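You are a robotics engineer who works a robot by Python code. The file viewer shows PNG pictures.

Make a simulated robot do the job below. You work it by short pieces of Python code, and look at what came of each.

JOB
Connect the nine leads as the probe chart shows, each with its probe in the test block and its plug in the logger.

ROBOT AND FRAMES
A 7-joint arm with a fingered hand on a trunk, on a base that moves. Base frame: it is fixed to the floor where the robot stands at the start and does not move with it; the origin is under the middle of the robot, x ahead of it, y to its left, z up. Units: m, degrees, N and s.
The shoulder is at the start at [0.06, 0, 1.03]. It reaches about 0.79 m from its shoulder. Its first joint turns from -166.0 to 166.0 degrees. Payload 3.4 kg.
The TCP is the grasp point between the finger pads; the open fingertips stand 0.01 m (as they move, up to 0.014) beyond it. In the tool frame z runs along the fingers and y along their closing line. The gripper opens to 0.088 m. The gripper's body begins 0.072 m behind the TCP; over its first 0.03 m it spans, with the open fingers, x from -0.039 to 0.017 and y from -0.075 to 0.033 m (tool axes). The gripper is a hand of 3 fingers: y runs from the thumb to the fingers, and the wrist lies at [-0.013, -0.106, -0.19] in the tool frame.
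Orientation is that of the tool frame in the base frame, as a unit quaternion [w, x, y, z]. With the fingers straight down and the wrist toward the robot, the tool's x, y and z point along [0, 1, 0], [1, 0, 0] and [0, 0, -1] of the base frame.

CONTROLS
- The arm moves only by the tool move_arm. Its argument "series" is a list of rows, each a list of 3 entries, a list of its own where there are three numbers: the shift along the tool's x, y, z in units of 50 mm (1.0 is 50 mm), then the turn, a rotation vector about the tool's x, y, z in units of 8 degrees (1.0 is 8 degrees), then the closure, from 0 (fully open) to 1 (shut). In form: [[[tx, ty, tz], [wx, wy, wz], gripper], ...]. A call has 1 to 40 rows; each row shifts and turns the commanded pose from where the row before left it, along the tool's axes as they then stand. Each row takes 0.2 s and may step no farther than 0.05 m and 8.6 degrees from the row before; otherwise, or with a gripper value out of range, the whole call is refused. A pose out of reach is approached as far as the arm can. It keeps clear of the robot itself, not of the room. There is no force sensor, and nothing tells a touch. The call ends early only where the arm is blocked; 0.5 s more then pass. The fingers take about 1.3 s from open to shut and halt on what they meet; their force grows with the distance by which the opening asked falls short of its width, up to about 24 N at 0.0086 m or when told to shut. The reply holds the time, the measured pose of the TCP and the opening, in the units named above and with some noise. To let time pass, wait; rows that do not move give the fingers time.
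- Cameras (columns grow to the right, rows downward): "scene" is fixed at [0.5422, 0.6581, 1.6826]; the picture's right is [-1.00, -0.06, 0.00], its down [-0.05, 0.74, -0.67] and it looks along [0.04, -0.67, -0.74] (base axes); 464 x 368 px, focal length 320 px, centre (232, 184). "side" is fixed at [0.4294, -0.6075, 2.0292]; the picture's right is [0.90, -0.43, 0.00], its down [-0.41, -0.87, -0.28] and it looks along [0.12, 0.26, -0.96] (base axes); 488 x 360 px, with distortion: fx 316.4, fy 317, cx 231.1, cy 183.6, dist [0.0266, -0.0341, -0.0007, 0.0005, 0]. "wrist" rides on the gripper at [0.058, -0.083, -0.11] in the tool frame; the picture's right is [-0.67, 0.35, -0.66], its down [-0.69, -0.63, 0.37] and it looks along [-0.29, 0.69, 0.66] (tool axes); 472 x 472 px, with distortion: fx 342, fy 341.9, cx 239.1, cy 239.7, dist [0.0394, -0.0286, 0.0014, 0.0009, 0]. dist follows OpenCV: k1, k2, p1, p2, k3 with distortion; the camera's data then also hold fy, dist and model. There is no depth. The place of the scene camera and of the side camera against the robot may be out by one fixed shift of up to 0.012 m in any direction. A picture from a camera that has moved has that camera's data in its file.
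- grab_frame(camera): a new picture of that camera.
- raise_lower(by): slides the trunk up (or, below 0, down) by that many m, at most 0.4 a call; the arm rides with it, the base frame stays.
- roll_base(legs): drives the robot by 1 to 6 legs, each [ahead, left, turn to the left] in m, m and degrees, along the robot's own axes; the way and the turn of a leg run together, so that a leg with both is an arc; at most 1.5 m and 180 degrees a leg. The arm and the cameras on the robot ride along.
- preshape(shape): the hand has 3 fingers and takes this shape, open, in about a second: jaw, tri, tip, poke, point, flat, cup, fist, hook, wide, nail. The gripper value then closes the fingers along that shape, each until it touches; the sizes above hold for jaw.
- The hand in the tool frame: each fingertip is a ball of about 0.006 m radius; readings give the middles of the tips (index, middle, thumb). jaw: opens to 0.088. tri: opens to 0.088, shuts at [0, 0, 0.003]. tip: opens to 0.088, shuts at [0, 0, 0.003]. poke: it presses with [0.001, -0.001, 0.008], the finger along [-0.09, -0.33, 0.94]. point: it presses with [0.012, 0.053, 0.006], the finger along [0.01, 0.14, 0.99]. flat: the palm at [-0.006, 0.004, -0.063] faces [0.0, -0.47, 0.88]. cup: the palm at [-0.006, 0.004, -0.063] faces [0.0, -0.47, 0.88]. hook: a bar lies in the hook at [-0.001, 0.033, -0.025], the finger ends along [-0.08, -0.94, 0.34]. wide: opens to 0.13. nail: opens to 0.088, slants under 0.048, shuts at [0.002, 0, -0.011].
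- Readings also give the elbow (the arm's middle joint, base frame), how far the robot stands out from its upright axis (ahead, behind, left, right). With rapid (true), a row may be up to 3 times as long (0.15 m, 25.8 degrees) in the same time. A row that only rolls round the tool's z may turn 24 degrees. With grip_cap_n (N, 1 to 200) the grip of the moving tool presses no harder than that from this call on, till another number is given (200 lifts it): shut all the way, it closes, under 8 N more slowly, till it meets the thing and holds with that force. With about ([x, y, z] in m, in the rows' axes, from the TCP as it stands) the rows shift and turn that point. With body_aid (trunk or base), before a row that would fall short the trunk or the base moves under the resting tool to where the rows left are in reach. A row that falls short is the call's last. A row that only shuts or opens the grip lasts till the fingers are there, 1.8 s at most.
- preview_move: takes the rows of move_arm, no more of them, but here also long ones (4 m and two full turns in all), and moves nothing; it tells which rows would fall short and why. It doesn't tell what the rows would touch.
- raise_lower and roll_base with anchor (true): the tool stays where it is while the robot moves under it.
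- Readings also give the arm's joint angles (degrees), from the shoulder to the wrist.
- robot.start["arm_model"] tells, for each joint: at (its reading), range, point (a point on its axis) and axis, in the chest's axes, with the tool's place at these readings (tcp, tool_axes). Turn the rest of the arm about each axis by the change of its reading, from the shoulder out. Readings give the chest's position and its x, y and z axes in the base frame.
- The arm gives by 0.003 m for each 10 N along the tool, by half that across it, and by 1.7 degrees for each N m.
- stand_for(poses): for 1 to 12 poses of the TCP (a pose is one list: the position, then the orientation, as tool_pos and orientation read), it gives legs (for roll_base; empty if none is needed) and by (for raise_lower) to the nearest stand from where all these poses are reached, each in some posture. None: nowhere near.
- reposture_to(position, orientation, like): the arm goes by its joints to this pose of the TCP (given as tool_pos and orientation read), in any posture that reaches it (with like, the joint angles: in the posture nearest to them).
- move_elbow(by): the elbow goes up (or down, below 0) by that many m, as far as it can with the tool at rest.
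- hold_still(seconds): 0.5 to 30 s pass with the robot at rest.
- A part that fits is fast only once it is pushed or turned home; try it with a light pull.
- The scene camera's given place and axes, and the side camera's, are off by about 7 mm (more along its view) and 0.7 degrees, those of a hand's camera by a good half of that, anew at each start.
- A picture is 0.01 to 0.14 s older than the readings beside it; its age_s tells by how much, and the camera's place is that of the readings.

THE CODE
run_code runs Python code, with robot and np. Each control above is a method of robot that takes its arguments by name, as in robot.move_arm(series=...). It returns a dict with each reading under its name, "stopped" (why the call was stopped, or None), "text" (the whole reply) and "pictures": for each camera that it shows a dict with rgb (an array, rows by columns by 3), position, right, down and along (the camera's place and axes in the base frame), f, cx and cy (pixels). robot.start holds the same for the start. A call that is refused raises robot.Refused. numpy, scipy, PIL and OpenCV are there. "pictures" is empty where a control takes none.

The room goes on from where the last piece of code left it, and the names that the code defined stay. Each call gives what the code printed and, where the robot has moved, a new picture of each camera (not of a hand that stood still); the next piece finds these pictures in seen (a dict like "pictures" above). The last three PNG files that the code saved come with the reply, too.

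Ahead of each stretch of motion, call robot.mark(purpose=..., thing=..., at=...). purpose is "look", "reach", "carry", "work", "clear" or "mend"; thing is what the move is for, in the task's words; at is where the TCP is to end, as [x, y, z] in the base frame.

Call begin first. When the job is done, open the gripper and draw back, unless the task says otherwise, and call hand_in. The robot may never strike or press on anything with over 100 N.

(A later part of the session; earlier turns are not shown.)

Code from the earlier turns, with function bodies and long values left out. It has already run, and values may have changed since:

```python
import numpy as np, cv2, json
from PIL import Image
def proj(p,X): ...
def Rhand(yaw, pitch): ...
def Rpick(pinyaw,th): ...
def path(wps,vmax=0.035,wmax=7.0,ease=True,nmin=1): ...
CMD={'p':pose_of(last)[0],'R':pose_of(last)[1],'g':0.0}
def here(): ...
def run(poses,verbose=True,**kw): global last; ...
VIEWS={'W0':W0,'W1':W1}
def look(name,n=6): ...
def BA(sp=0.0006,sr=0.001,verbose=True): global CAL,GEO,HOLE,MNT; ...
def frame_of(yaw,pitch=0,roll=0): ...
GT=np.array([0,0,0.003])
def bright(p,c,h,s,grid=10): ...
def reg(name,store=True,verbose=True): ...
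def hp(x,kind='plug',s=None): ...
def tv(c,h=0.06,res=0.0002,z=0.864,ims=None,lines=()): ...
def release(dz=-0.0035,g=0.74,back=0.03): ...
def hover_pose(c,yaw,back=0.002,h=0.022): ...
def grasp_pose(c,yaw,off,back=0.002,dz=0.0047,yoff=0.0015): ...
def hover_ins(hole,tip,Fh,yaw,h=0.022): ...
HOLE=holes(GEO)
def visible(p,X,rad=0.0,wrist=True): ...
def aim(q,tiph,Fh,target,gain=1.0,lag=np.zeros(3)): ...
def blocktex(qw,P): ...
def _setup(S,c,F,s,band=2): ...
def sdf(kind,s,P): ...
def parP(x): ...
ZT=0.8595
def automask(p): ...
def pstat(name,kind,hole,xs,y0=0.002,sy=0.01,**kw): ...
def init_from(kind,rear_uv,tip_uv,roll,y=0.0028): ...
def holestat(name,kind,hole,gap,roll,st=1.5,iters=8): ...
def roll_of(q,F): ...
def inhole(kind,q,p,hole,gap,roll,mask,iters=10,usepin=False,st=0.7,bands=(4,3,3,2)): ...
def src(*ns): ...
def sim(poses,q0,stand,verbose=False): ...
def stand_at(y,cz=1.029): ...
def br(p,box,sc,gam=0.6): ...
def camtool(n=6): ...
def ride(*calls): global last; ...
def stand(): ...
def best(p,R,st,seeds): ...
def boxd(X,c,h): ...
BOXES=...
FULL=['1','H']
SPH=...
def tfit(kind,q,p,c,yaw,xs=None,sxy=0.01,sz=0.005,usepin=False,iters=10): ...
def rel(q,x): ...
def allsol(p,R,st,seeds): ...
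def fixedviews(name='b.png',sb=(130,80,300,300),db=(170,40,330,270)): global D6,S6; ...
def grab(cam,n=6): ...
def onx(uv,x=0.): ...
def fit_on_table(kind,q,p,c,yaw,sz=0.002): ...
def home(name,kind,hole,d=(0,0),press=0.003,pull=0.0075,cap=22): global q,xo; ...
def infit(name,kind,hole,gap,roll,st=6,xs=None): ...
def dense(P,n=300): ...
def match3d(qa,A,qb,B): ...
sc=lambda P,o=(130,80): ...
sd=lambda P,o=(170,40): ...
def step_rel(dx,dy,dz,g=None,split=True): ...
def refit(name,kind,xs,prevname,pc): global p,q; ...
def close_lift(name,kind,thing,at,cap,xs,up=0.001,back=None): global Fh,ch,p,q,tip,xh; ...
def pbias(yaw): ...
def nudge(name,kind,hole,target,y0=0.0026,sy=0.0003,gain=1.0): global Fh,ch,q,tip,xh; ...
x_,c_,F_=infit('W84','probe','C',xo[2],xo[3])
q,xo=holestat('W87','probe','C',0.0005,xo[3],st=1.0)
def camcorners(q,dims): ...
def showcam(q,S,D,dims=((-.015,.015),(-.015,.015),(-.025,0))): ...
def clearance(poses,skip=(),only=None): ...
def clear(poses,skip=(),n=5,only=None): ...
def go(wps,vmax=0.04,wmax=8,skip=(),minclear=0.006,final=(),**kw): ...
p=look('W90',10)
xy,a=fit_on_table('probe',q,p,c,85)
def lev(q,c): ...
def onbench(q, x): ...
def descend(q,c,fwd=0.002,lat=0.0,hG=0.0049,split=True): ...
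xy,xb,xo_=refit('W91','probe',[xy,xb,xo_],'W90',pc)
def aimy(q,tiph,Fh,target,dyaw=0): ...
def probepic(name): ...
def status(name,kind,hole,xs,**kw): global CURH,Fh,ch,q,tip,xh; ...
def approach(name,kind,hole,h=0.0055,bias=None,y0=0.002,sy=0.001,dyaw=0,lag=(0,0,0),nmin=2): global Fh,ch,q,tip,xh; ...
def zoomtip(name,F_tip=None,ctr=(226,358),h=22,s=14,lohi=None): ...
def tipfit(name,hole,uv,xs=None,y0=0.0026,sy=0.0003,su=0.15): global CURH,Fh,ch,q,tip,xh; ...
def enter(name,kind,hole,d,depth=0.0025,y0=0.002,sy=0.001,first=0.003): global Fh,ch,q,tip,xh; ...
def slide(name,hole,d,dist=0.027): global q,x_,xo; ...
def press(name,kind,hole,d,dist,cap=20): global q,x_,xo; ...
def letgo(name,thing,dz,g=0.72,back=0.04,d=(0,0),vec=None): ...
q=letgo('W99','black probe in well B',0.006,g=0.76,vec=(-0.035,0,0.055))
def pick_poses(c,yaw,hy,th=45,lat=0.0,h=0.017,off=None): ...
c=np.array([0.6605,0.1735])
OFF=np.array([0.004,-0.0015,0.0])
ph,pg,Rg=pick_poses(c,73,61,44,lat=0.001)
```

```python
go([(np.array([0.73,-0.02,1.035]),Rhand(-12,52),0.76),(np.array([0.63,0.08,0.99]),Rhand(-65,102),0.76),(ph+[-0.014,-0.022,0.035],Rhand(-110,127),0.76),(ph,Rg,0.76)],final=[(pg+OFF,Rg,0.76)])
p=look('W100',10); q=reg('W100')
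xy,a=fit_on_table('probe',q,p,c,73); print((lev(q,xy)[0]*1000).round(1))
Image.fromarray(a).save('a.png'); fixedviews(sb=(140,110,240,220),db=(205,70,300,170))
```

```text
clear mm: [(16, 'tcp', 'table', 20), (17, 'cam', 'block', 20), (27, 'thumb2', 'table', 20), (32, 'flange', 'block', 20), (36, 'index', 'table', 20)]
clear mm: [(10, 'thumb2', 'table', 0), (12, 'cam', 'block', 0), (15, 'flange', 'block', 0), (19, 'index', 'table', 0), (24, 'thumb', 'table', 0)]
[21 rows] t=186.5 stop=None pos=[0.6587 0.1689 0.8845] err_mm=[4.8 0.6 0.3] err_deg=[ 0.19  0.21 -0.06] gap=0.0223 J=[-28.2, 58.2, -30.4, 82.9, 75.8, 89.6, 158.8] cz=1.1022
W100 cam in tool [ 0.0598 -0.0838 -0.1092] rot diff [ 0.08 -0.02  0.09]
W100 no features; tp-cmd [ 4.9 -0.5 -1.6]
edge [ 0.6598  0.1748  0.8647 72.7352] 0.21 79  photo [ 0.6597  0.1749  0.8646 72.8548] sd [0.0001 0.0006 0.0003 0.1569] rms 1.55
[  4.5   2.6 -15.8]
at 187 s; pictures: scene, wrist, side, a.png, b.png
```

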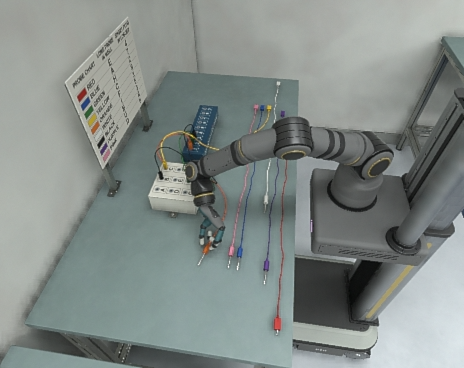

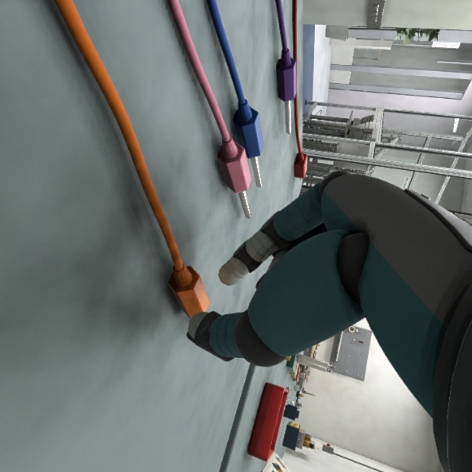

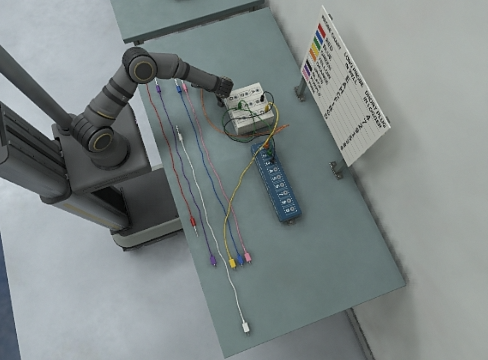

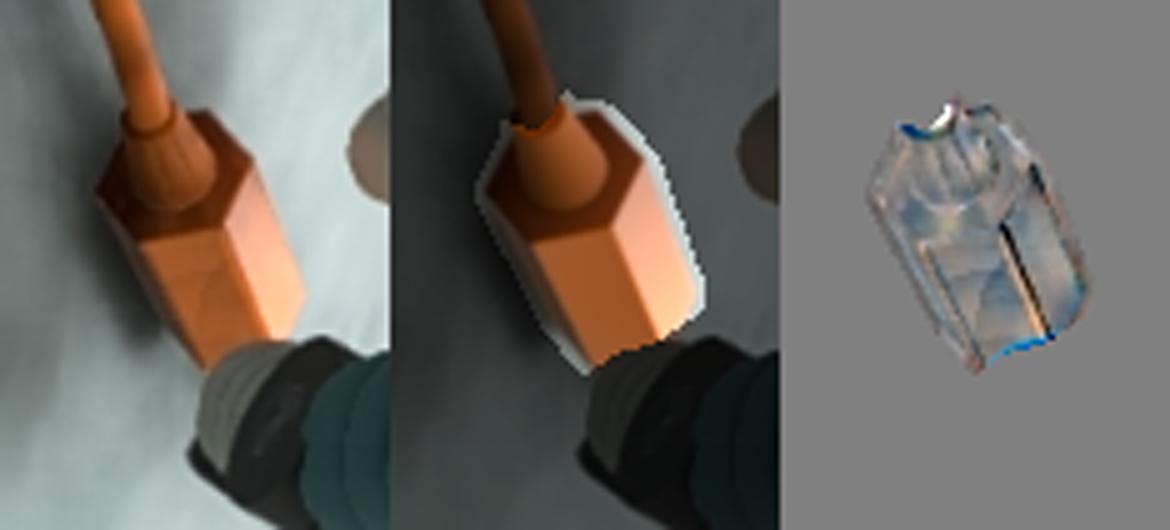

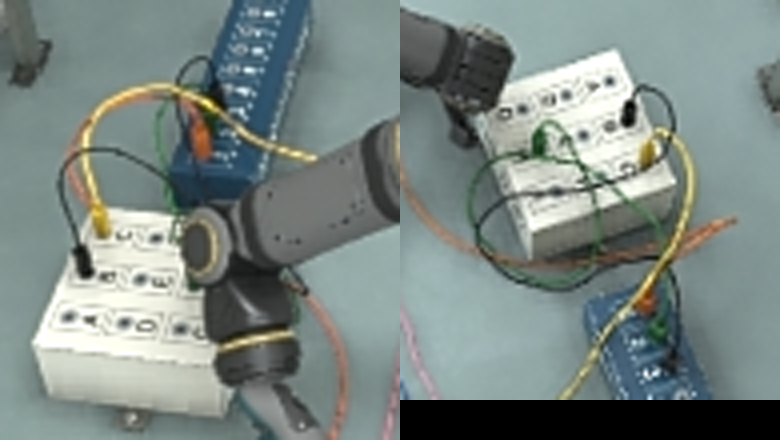

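```python
robot.mark(purpose='reach',thing='orange probe',at=list(pg))
pc=CMD['p'].copy(); descend(q,xy,lat=0.0012,hG=0.0044)
xy,=refit('W101','probe',[xy],'W100',pc); print((lev(q,xy)[0]*1000).round(1))
```

```text
end relative to pinch [  4.5   2.6 -15.8]
step [-0.   2.9  0. ] -17.9
clear mm: [(9, 'thumb2', 'table', 1), (17, 'cam', 'block', 0)]
[2 rows] t=187.5 stop=None pos=[0.6579 0.1724 0.8679] err_mm=[4.  1.2 1.6] err_deg=[ 0.24  0.12 -0.09] gap=0.0218 J=[-27.8, 60.3, -29.3, 82.2, 76.6, 88.5, 157.6] cz=1.1023
W101 cam in tool [ 0.0589 -0.0842 -0.1115] rot diff [0.03 0.02 0.08]
 lag change [-0.8 -0.4  3.6]
photo [ 0.6601  0.1739  0.8657 72.4323] sd [0.0001 0.0009 0.0003 0.3717] rms 1.54
centre in F0 [ 2.  -0.1 -0.4]
[ 2.  -0.1 -0.4]
at 188 s; pictures: scene, wrist, side, a.png
```

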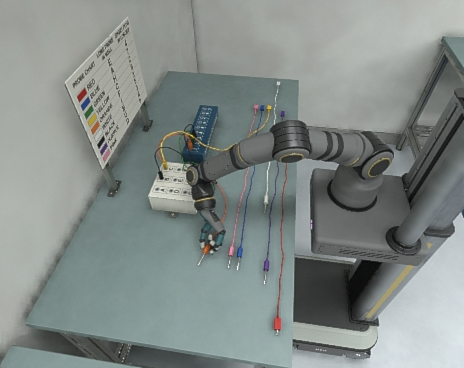

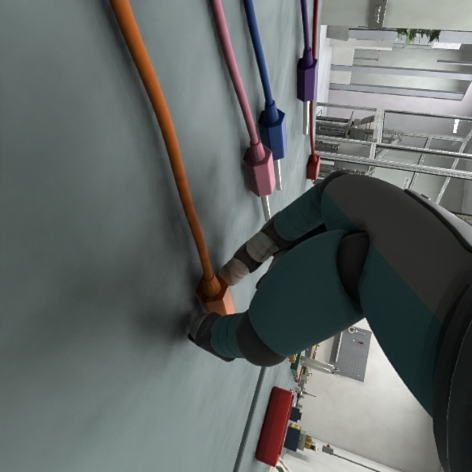

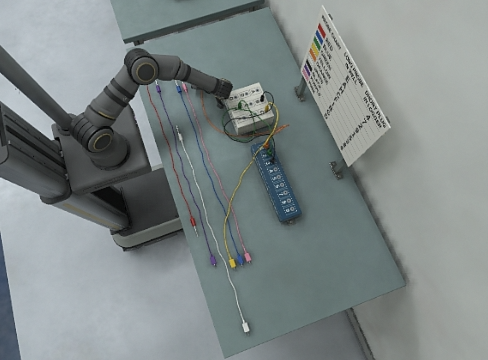

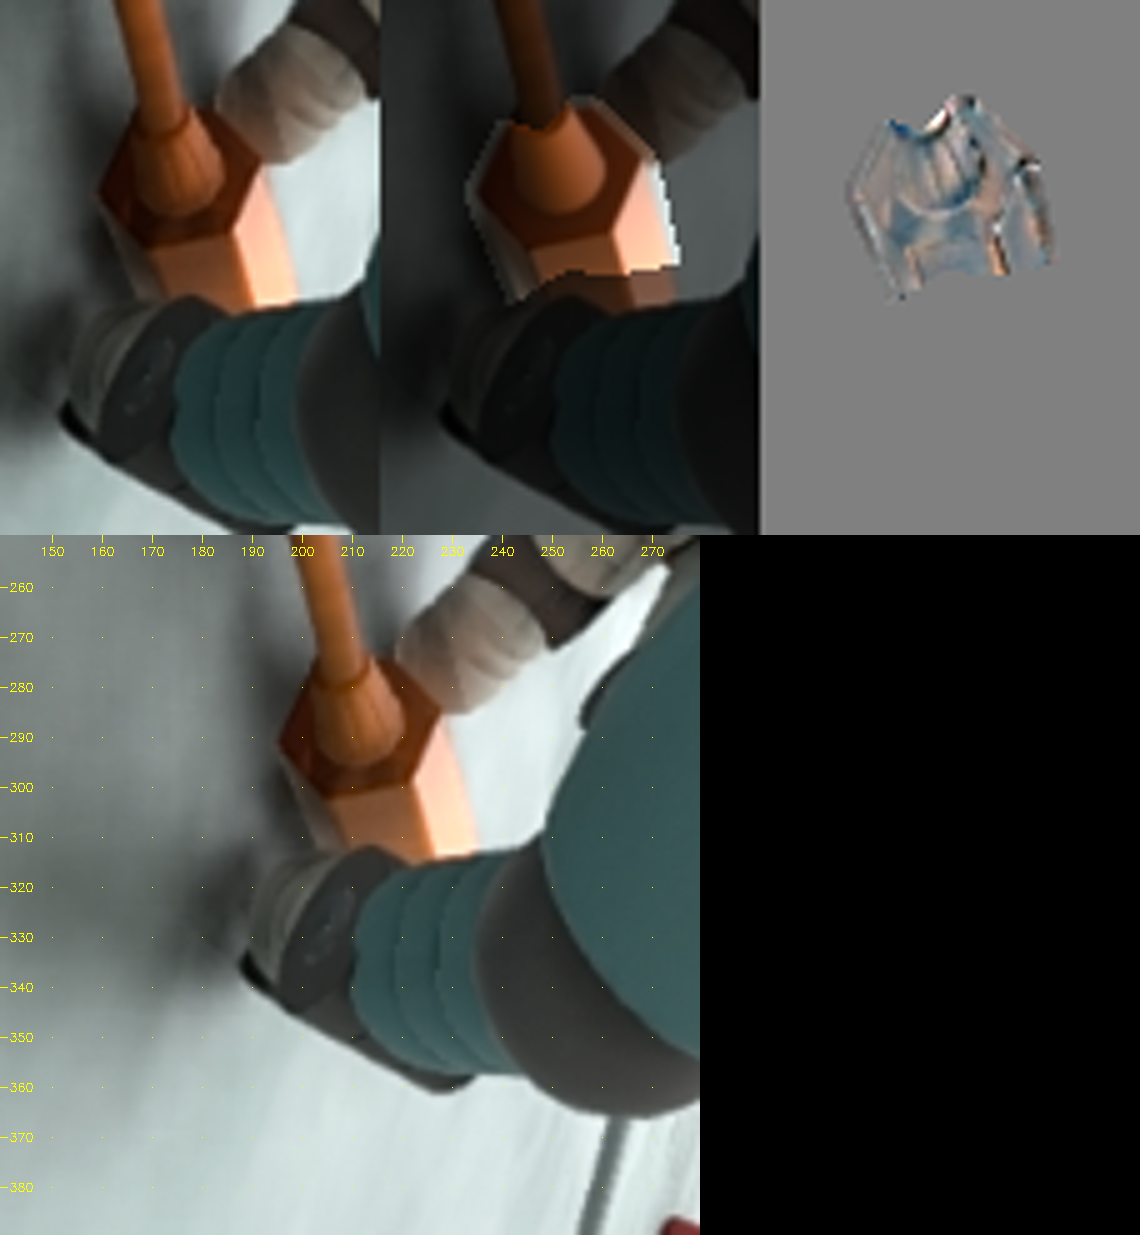

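```python
close_lift('W102','probe','orange probe',HOLE['F']+[0,0,0.018],12,[[0.003,0.0025,-0.0005,r_,-3,y_] for r_,y_ in((15,0),(15,5),(-20,3))],up=0.0005,back=[-0.5,-0.3,0])
fixedviews(sb=(140,110,240,220),db=(205,70,300,170))
```

```text
[2 rows] t=188.8 stop=None pos=[0.6577 0.1721 0.8681] err_mm=[3.8 0.9 1.3] err_deg=[ 0.07  0.19 -0.16] gap=0.0135 J=[-27.8, 60.2, -29.4, 82.3, 76.4, 88.5, 157.7] cz=1.1022
[3 rows] t=190.0 stop=None pos=[0.6502 0.1672 0.9074] err_mm=[ 2.3 -0.4 -0.9] err_deg=[ 0.07  0.19 -0.16] gap=0.0138 J=[-30.1, 53.4, -32.3, 87.0, 74.8, 90.7, 159.2] cz=1.1007
W102 cam in tool [ 0.0581 -0.0849 -0.1109] rot diff [ 0.11  0.1  -0.06]
mm [2.3 1.8 0.1] deg [15.3 -2.3  3.1] sd [0.5 0.4 0.2] [0.4 0.1 0.2] rms 1.52 tip [56.2  4.4  2.6]
mm [2.4 1.9 0.1] deg [15.4 -2.2  3.2] sd [0.5 0.4 0.2] [0.4 0.1 0.2] rms 1.52 tip [56.2  4.6  2.6]
mm [1.6 1.1 0.5] deg [-27.5  -3.2   2.8] sd [0.7 0.5 0.3] [0.8 0.1 0.3] rms 1.79 tip [55.4  4.3  2.8]
at 190 s; pictures: scene, wrist, side, a.png, b.png
```

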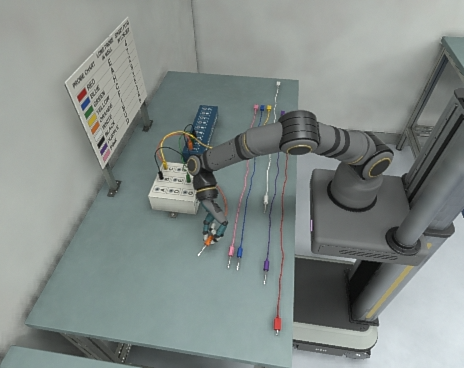

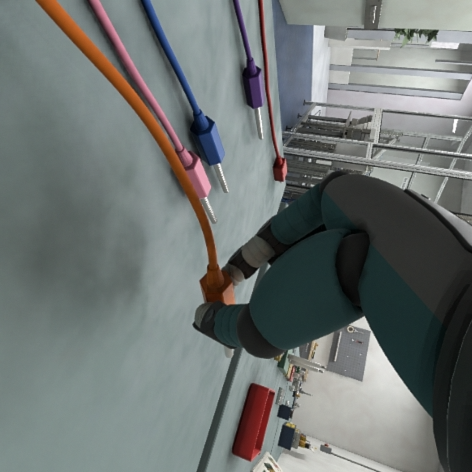

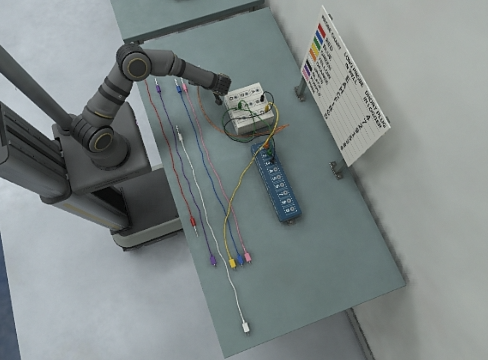

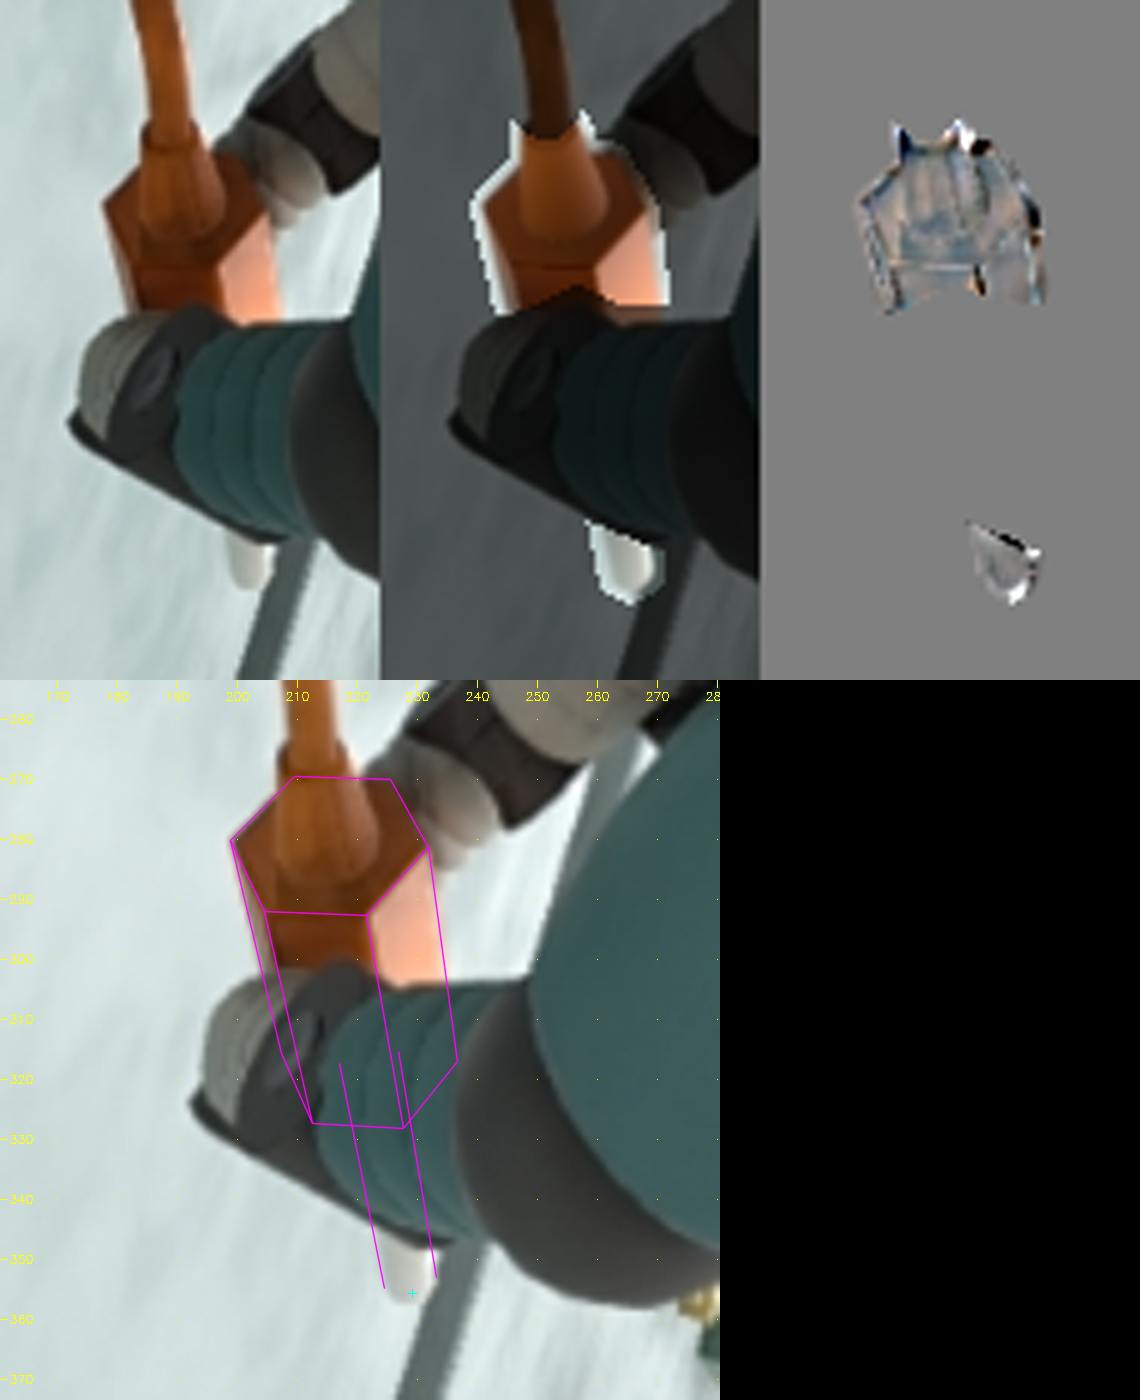

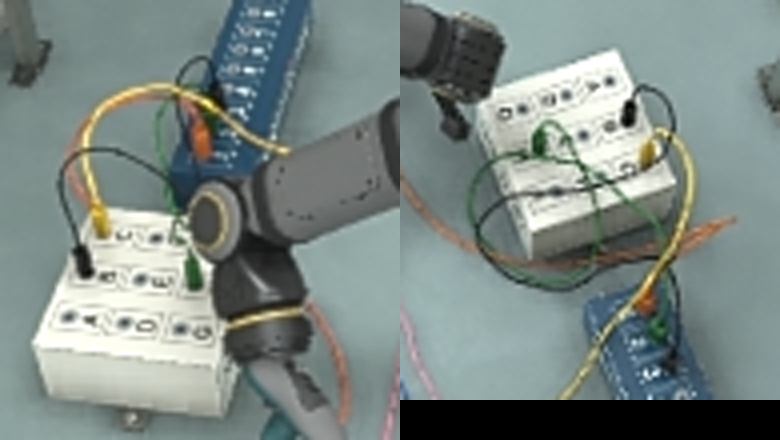

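```python
S6=grab('scene',14); D6=grab('side',14)
Image.fromarray(np.hstack([bright(S6,(180,165),36,12,10),bright(D6,(252,115),36,12,10)])).save('a.png')
sd2=lambda P:[((x-400+.5)/4-.5+205,(y+.5)/4-.5+70) for x,y in P]
A=sc([(62,185),(80,152),(120,155),(160,175),(182,200)],(140,110))
B=sd2([(632,100),(650,88),(672,110),(668,145),(635,168),(590,187),(540,192),(495,205),(477,235),(490,270),(535,290)])
for r_ in match3d(CAL['S'],A,CAL['D'],B): print('black',r_)
Bg=sd2([(541,130),(548,122),(572,135),(590,175),(597,220),(595,255)]); Bp=sd2([(665,262),(655,232),(630,200),(590,170),(540,155),(500,160),(475,185)])
print('F',proj(CAL['S'],[HOLE['F']+[0,0,z] for z in(0,.03,.06,.09)]),proj(CAL['D'],[HOLE['F']+[0,0,z] for z in(0,.03,.06,.09)]))
for r_ in match3d(CAL['W99'],[(339,375),(335,362),(325,352),(313,346)],CAL['D'],Bg): print('Harch',r_)
for r_ in match3d(CAL['W99'],[(340,335),(358,365),(375,395),(400,445)],CAL['D'],Bp): print('gplug',r_)
```

```text
black [[0.843, -0.071, 1.007], [0.853, -0.095, 0.984]]
black [[0.825, -0.08, 1.034], [0.839, -0.116, 1.003]]
black [[0.81, -0.127, 0.991]]
black [[0.778, -0.122, 0.975]]
black [[0.76, -0.112, 0.956]]
F [[178.5054 169.1499]
 [177.3161 162.7377]
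 [176.0759 156.0519]
 [174.7818 149.0746]] [[254.8877 113.8681]
 [255.4967 109.9045]
 [256.136  105.7445]
 [256.8079 101.3731]]
Harch [[0.741, -0.043, 0.967]]
Harch [[0.742, -0.044, 0.974]]
Harch [[0.747, -0.045, 0.979], [0.764, -0.131, 0.848]]
Harch [[0.753, -0.047, 0.978], [0.771, -0.117, 0.872]]
gplug [[0.745, -0.071, 0.957]]
gplug [[0.734, -0.06, 0.952]]
gplug [[0.725, -0.051, 0.946]]
gplug [[0.712, -0.038, 0.932]]
at 190 s; pictures: a.png
```

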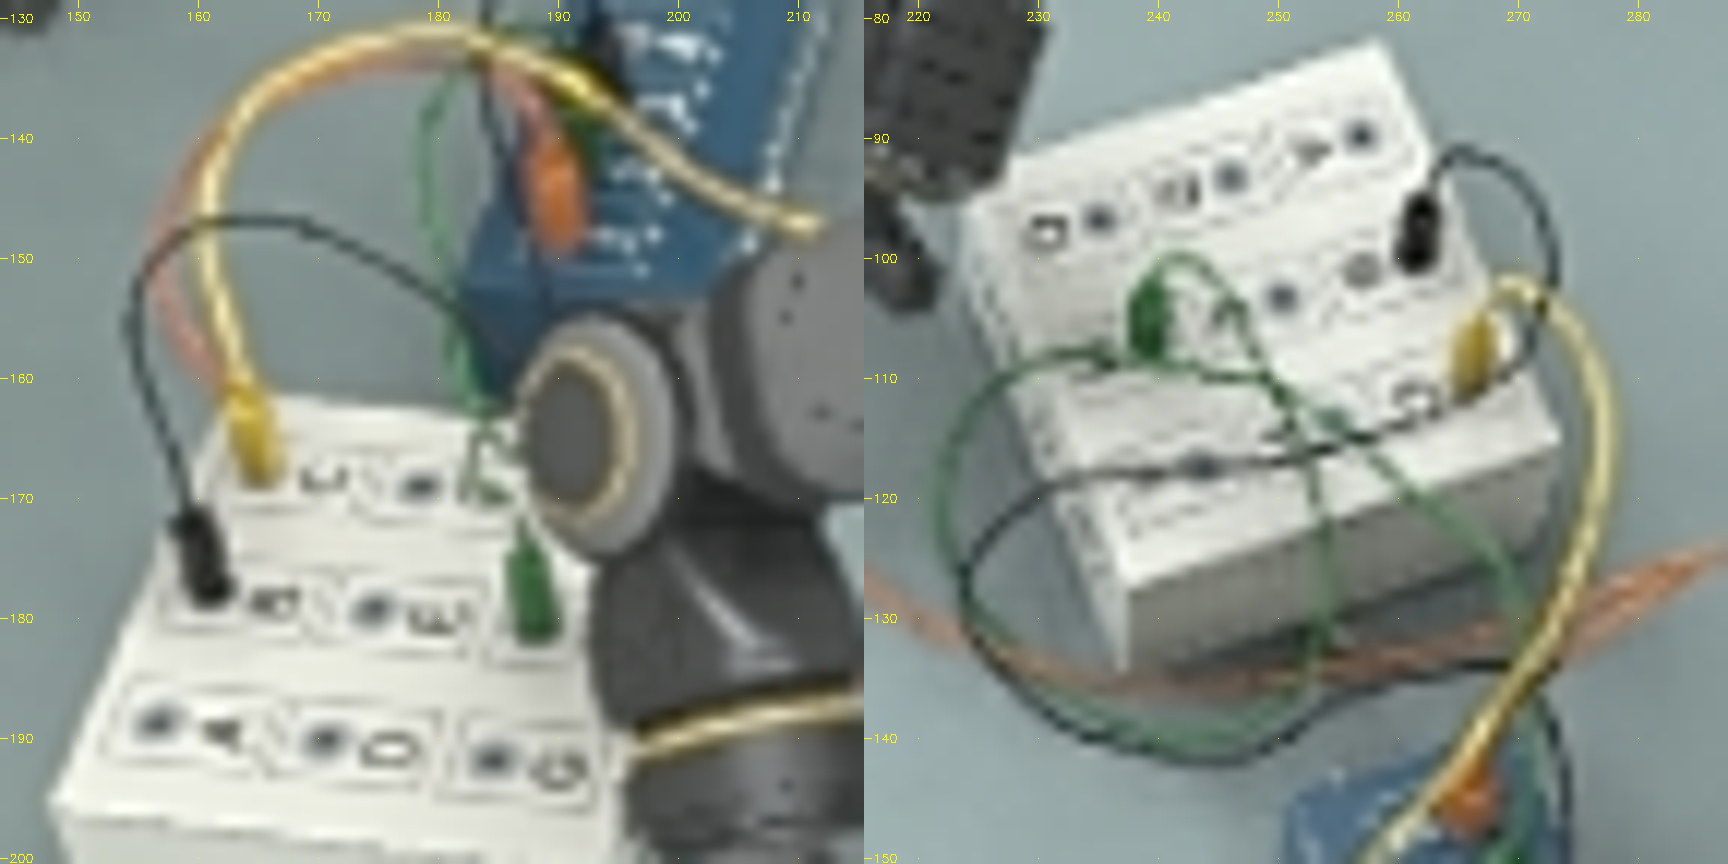

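```python
xh=np.r_[0.003,0.0026,-0.0005,20,-5,0]; ch,Fh,s_=hp(xh,'probe'); tip=ch+Fh[:,0]*(s_['L']/2+s_['pin'])
OFF=np.array([0.0055,-0.001,-0.001])
pi,Ri=hover_ins('F',tip,Fh,0,h=0.024)
go([(np.array([0.61,0.085,0.975]),Rhand(-88,102),1),(np.array([0.615,-0.04,1.04]),Rhand(-45,60),1),(np.array([0.71,-0.105,1.06]),Rhand(-10,44),1),(pi+[-0.004,0,0.025],Ri,1),(pi,Ri,1)],vmax=0.035,wmax=7.5,final=[(pi+[0,0,-0.03],Ri,1),(pi+[0,0,-0.066],Ri,1)])
q,xh,ch,Fh,tip=status('W103','probe','F',xh,y0=0.0026,sy=0.0003)
fixedviews(sb=(140,110,260,240),db=(190,60,300,180))
```

```text
clear mm: [(39, 'cam', 'block', 0), (47, 'tcp', 'table', 0), (58, 'thumb2', 'table', 0), (58, 'cam', 'H', 0), (60, 'thumb2', 'H', 22)]
clear mm: [(4, 'thumb', 'H', 1), (16, 'thumb2', 'H', 1), (18, 'thumb2', 'block', 1), (22, 'palm', 'H', 1), (23, 'mid', 'block', 1)]
Traceback (most recent call last):
  File "code169", line 4, in <module>
    go([(np.array([0.61,0.085,0.975]),Rhand(-88,102),1),(np.array([0.615,-0.04,1.04]),Rhand(-45,60),1),(np.array([0.71,-0.105,1.06]),Rhand(-10,44),1),(pi+[-0.004,0,0.025],Ri,1),(pi,Ri,1)],vmax=0.035,wmax=7.5,final=[(pi+[0,0,-0.03],Ri,1),(pi+[0,0,-0.066],Ri,1)])
    ~~^^^^^^^^^^^^^^^^^^^^^^^^^^^^^^^^^^^^^^^^^^^^^^^^^^^^^^^^^^^^^^^^^^^^^^^^^^^^^^^^^^^^^^^^^^^^^^^^^^^^^^^^^^^^^^^^^^^^^^^^^^^^^^^^^^^^^^^^^^^^^^^^^^^^^^^^^^^^^^^^^^^^^^^^^^^^^^^^^^^^^^^^^^^^^^^^^^^^^^^^^^^^^^^^^^^^^^^^^^^^^^^^^^^^^^^^^^^^^^^^^^^^^^^^^^^^^^^
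  File "code148", line 23, in go
    if m<minclear: raise RuntimeError('too close')
                   ^^^^^^^^^^^^^^^^^^^^^^^^^^^^^^^
RuntimeError: too close
at 190 s; pictures: none, as the robot has not moved
```

```python
A=np.array
for yw in (-8,-12,-16):
    pi,Ri=hover_ins('F',tip,Fh,yw,h=0.024)
    print(yw,clear([(pi+[0,0,-0.03],Ri,1),(pi+[0,0,-0.066],Ri,1)],only=[k for k in SPH if k!='tcp']))
pi,Ri=hover_ins('F',tip,Fh,-12,h=0.024)
robot.mark(purpose='carry',thing='orange probe to well F',at=list(pi+[0,0,-0.066]))
go([(A((0.61,0.085,0.975)),Rhand(-88,102),1),(A((0.615,-0.04,1.04)),Rhand(-45,60),1),(A((0.71,-0.105,1.06)),Rhand(-15,44),1),(pi+[-0.004,0,0.025],Ri,1),(pi,Ri,1)],vmax=0.035,wmax=7.5,final=[(pi+[0,0,-0.03],Ri,1),(pi+[0,0,-0.066],Ri,1)])
status('W103','probe','F',xh,y0=0.0026,sy=0.0003);
```

```text
clear mm: [(3, 'thumb', 'H', 1), (18, 'thumb2', 'H', 1), (18, 'palm', 'H', 1), (18, 'thumb2', 'block', 1), (23, 'mid', 'block', 1)]
-8 0.003445749378689302
clear mm: [(4, 'thumb', 'H', 1), (16, 'palm', 'H', 1), (18, 'thumb2', 'block', 1), (19, 'thumb2', 'H', 1), (23, 'mid', 'block', 1)]
-12 0.003637772186552002
clear mm: [(4, 'thumb', 'H', 1), (14, 'palm', 'H', 1), (18, 'thumb2', 'block', 1), (20, 'thumb2', 'H', 1), (23, 'mid', 'block', 1)]
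-16 0.0042754821747186846
clear mm: [(39, 'cam', 'block', 0), (47, 'tcp', 'table', 0), (58, 'thumb2', 'table', 0), (58, 'cam', 'H', 0), (61, 'thumb2', 'H', 22)]
clear mm: [(4, 'thumb', 'H', 1), (16, 'palm', 'H', 1), (18, 'thumb2', 'block', 1), (19, 'thumb2', 'H', 1), (23, 'mid', 'block', 1)]
Traceback (most recent call last):
  File "code173", line 7, in <module>
    go([(A((0.61,0.085,0.975)),Rhand(-88,102),1),(A((0.615,-0.04,1.04)),Rhand(-45,60),1),(A((0.71,-0.105,1.06)),Rhand(-15,44),1),(pi+[-0.004,0,0.025],Ri,1),(pi,Ri,1)],vmax=0.035,wmax=7.5,final=[(pi+[0,0,-0.03],Ri,1),(pi+[0,0,-0.066],Ri,1)])
    ~~^^^^^^^^^^^^^^^^^^^^^^^^^^^^^^^^^^^^^^^^^^^^^^^^^^^^^^^^^^^^^^^^^^^^^^^^^^^^^^^^^^^^^^^^^^^^^^^^^^^^^^^^^^^^^^^^^^^^^^^^^^^^^^^^^^^^^^^^^^^^^^^^^^^^^^^^^^^^^^^^^^^^^^^^^^^^^^^^^^^^^^^^^^^^^^^^^^^^^^^^^^^^^^^^^^^^^^^^^^^^^^^^^^^^^^^^^^
  File "code148", line 23, in go
    if m<minclear: raise RuntimeError('too close')
                   ^^^^^^^^^^^^^^^^^^^^^^^^^^^^^^^
RuntimeError: too close
at 190 s; pictures: none, as the robot has not moved
```

```python
print(SPH); print(BOXES if len(str(BOXES))<1500 else list(BOXES)); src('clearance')
for yw in (-35,-25,-20,0,10,20,30):
    pi,Ri=hover_ins('F',tip,Fh,yw,h=0.024)
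    print(yw,end=' ');clear([(pi+[0,0,-0.03],Ri,1),(pi+[0,0,-0.066],Ri,1)],only=[k for k in SPH if k!='tcp'])
```

```text
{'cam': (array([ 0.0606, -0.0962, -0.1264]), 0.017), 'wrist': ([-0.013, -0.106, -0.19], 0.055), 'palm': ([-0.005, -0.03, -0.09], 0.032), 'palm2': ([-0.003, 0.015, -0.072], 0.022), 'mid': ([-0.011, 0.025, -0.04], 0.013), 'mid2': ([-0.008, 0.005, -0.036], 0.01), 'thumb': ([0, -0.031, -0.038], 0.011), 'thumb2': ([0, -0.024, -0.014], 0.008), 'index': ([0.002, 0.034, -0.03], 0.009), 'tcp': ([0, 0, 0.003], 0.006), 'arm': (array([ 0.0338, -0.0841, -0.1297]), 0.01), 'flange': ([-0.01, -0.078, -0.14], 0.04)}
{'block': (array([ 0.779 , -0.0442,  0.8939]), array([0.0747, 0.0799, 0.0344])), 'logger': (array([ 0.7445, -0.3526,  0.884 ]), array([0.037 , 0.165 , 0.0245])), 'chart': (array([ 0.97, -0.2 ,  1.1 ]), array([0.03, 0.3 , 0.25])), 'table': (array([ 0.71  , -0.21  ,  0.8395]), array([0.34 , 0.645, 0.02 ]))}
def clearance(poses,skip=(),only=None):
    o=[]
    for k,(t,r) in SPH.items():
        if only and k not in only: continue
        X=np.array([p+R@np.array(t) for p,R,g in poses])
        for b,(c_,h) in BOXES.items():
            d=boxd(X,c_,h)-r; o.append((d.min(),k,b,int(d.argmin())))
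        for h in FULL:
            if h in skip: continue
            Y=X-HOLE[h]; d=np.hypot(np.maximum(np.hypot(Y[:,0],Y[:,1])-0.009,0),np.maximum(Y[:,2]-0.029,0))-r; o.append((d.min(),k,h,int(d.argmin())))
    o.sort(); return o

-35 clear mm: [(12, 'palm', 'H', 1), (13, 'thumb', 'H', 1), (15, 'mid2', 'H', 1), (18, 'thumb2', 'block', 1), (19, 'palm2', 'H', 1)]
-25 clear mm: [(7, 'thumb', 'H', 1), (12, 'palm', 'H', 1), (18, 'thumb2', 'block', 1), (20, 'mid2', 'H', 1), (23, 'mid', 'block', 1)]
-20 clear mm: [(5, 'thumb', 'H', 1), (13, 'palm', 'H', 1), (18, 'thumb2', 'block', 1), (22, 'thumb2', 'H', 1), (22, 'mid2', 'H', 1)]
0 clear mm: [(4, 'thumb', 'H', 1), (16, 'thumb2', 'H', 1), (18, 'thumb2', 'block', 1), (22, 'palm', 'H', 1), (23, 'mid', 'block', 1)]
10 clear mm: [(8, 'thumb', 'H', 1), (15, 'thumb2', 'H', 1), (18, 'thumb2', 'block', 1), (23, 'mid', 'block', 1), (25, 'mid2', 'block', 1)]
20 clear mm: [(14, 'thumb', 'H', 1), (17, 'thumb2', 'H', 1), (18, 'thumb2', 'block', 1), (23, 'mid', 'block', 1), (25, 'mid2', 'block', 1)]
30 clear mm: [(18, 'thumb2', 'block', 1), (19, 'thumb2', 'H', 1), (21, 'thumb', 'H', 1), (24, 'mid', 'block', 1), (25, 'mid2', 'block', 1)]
at 190 s; pictures: none, as the robot has not moved
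```

```python
pi,Ri=hover_ins('F',tip,Fh,14,h=0.024)
robot.mark(purpose='carry',thing='orange probe to well F',at=list(pi+[0,0,-0.066]))
go([(A((0.61,0.085,0.975)),Rhand(-88,102),1),(A((0.615,-0.04,1.04)),Rhand(-45,60),1),(A((0.71,-0.11,1.06)),Rhand(-2,44),1),(pi+[-0.004,0,0.025],Ri,1),(pi,Ri,1)],vmax=0.035,wmax=7.5,final=[(pi+[0,0,-0.03],Ri,1),(pi+[0,0,-0.066],Ri,1)])
status('W103','probe','F',xh,y0=0.0026,sy=0.0003);
```

```text
clear mm: [(39, 'cam', 'block', 0), (47, 'tcp', 'table', 0), (58, 'cam', 'H', 0), (58, 'thumb2', 'table', 0), (60, 'thumb2', 'H', 23)]
clear mm: [(10, 'thumb', 'H', 1), (16, 'thumb2', 'H', 1), (18, 'thumb2', 'block', 1), (23, 'mid', 'block', 1), (25, 'mid2', 'block', 1)]
[24 rows] t=195.5 stop=None pos=[ 0.7744 -0.0925  1.0112] err_mm=[ 1.  -1.9 -0.9] err_deg=[ 0.28  0.37 -0.03] gap=0.0108 J=[-56.3, 46.4, -66.4, 111.9, -32.9, -7.4, 142.2] cz=1.0991
W103 cam in tool [ 0.0584 -0.0818 -0.1093] rot diff [0.25 0.09 0.08]
 tp-cmd [ 2.1 -2.5 -0.5]
mm [ 3.4  2.5 -1.1] deg [23.5 -7.2 -0.6] sd [0.4 0.3 0.1] [0.7 0.2 0.2] rms 1.46 tip [56.9  0.5  5.3]
  W103 tip-hole [-5.2 -0.4 24.1] axis [-0.044  0.014 -0.999] sight line meets top at [  4.9 -10.6] thumb (array([-1, -2]), 0.96)
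at 195 s; pictures: scene, wrist, side, a.png
```

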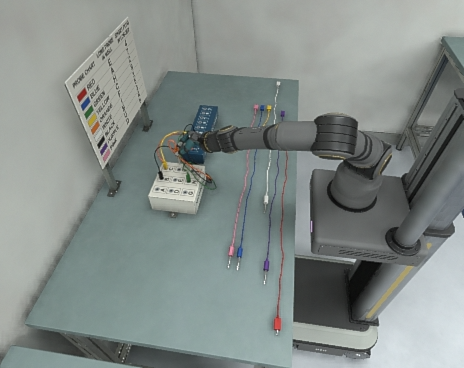

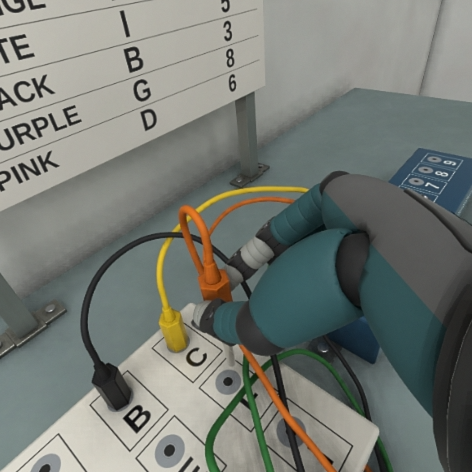

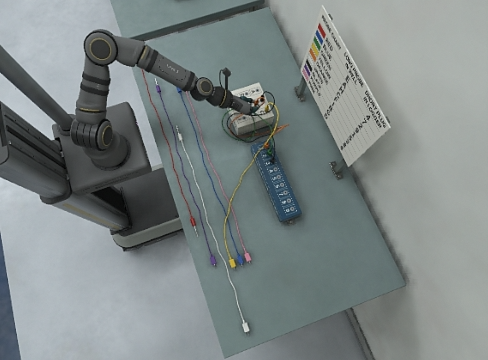

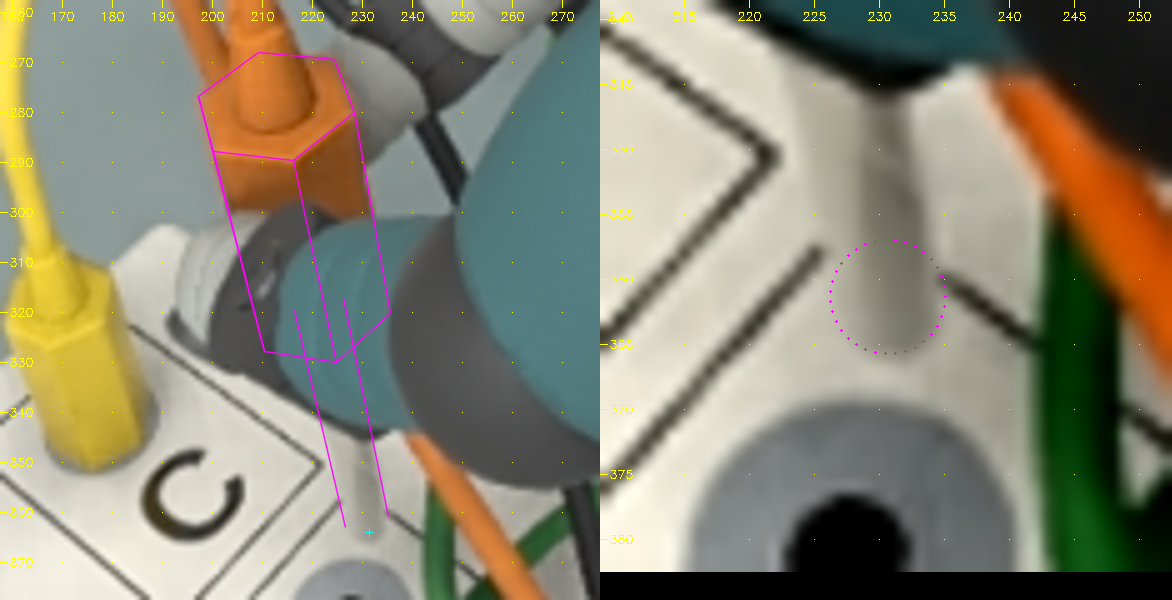

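```python
approach('W104','probe','F',h=0.0055,bias=pbias(14),y0=0.0026,sy=0.0003,lag=(-0.0008,0.0003,0))
```

```text
[2 rows] t=196.4 stop=None pos=[ 0.7772 -0.0912  0.9914] err_mm=[ 1.2 -2.2 -1.9] err_deg=[ 0.17  0.45 -0.07] gap=0.0109 J=[-58.5, 57.0, -69.4, 112.5, -27.6, -13.3, 147.0] cz=1.1003
W104 cam in tool [ 0.0593 -0.0821 -0.11  ] rot diff [0.05 0.09 0.12]
 tp-cmd [ 2.5 -3.3 -1.6]
mm [ 3.2  2.4 -0.7] deg [23.6 -8.2 -0.6] sd [0.3 0.2 0.1] [0.6 0.1 0.1] rms 1.45 tip [56.6  0.3  6.6]
  W104 tip-hole [-1.1 -0.5  4.6] axis [-0.019 -0.001 -1.   ] sight line meets top at [ 1.1 -2.5] thumb (array([ 0, -3]), 0.95)
at 196 s; pictures: scene, wrist, side, a.png
```

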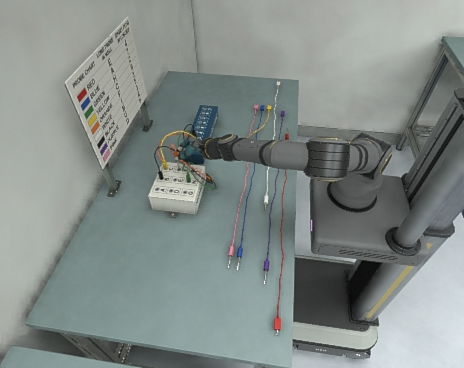

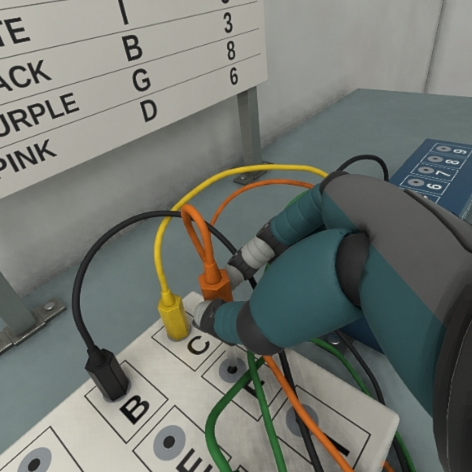

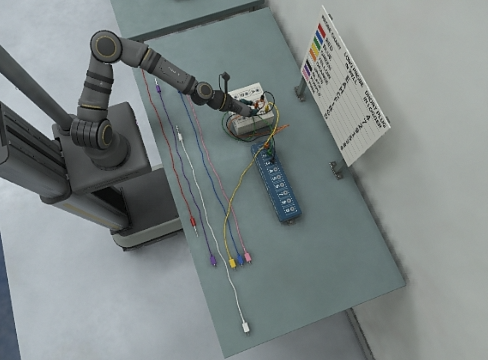

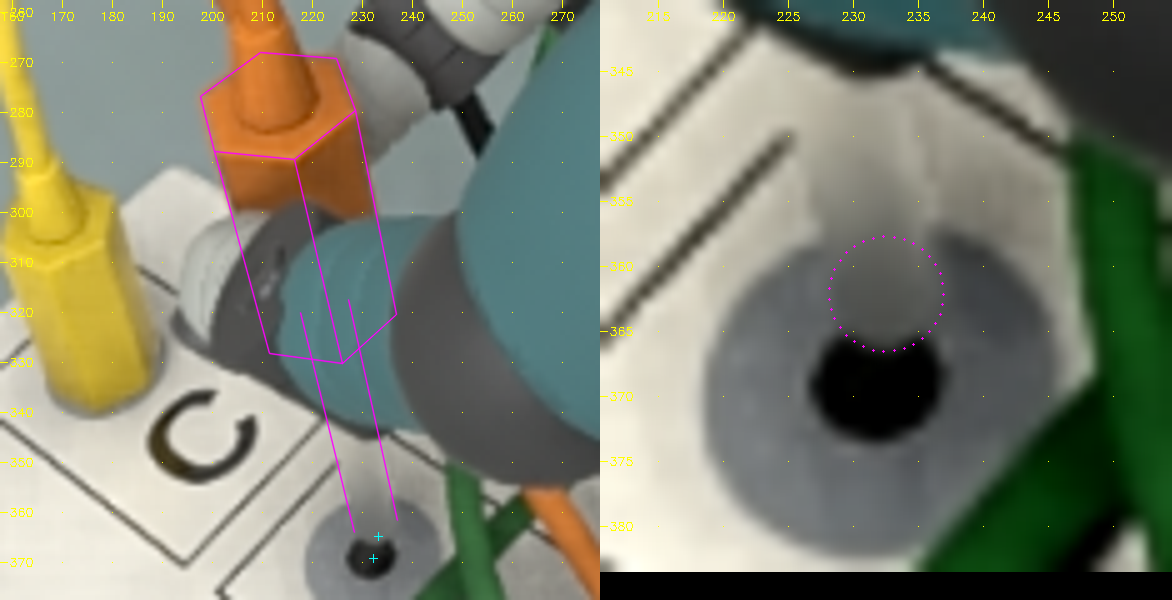

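```python
robot.mark(purpose='work',thing='orange probe into well F',at=list(CMD['p']+[0,0,-0.047]))
enter('W105','probe','F',(0.0004,0.0012),depth=0.004,y0=0.0026,sy=0.0003)
```

```text
[3 rows] t=197.5 stop=None pos=[ 0.7802 -0.0899  0.9835] err_mm=[ 3.8 -2.1 -1.2] err_deg=[ 0.12  0.44 -0.22] gap=0.0109 J=[-58.4, 58.8, -68.8, 112.0, -26.1, -13.6, 147.2] cz=1.1003
W105 cam in tool [ 0.0583 -0.0821 -0.1096] rot diff [-0.07 -0.05  0.05]
 tp-cmd [ 3.9 -2.2 -1. ]
mm [ 2.8  2.5 -0.7] deg [23.1 -8.4  1.2] sd [0.4 0.3 0.1] [0.6 0.2 0.2] rms 1.59 tip [56.2  2.   7.2]
  W105 tip-hole [ 0.5 -0.1 -3. ] axis [-0.021 -0.033 -0.999] sight line meets top at [-0.8  1.3] thumb (array([ 0, -2]), 0.95)
at 198 s; pictures: scene, wrist, side, a.png
```

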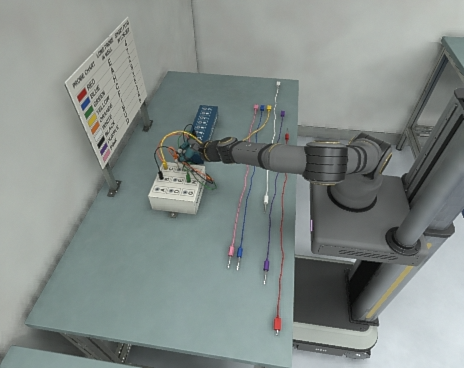

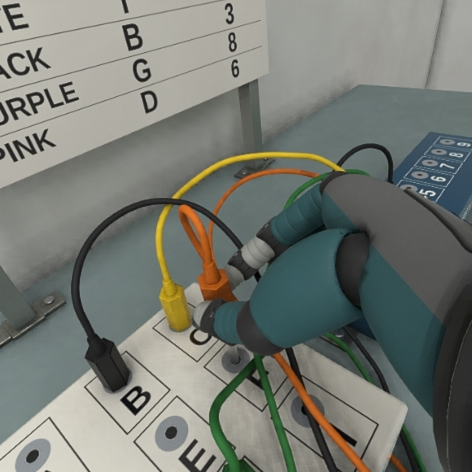

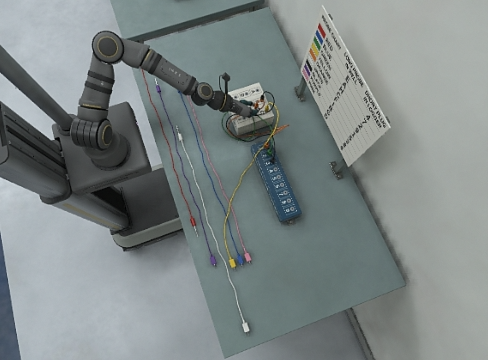

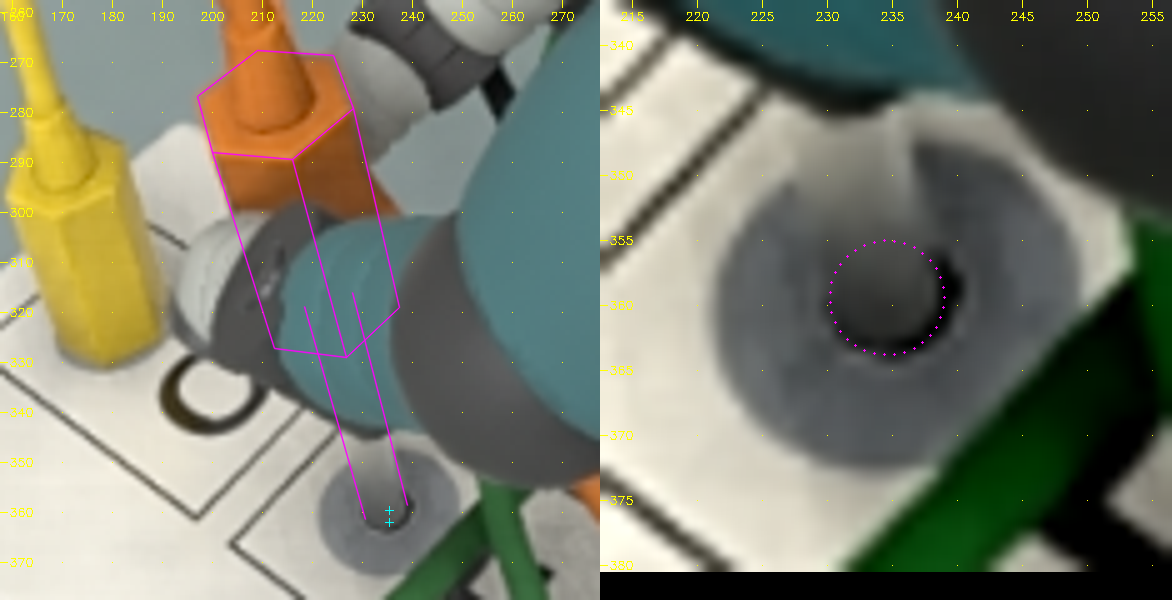

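```python
e=slide('W106','F',(-0.0009,-0.0013)); print(e)
```

```text
[3 rows] t=198.8 stop=None pos=[ 0.7781 -0.0919  0.9595] err_mm=[ 2.6 -2.8  1.8] err_deg=[ 0.08  0.34 -0.12] gap=0.0102 J=[-57.9, 64.3, -67.8, 111.9, -21.4, -16.1, 147.4] cz=1.1003
  dropped frames [25.4 24.4 17.8  4.   4.   3.4  3.4  4.6]
W106 cam in tool [ 0.0577 -0.0846 -0.1079] rot diff [0.03 0.16 0.02]
 tp-cmd [ 3.9 -2.   0.5]
  try 15.3 1.43  try 15.5 1.44
 in hole: lateral [-0. -0.] gap mm 15.3 +- 0.4 roll,tilt [-190.7   -0.7   -0. ] rms 1.43 centre in F0 [-1.1  2.7 -0.3]
 thumb (array([ 4, -9]), 0.95)
 free tilt: lat [-0.1 -0.1] gap 15.7 ang [-190.6   -0.9   -0.2] sd [0.5 0.4 0.3] rms 1.44 centre off axis [-0.3  0.6] in F0 [-1.5  2.5 -0.2]
[-0.0003  0.0006]
at 201 s; pictures: scene, wrist, side, a.png
```

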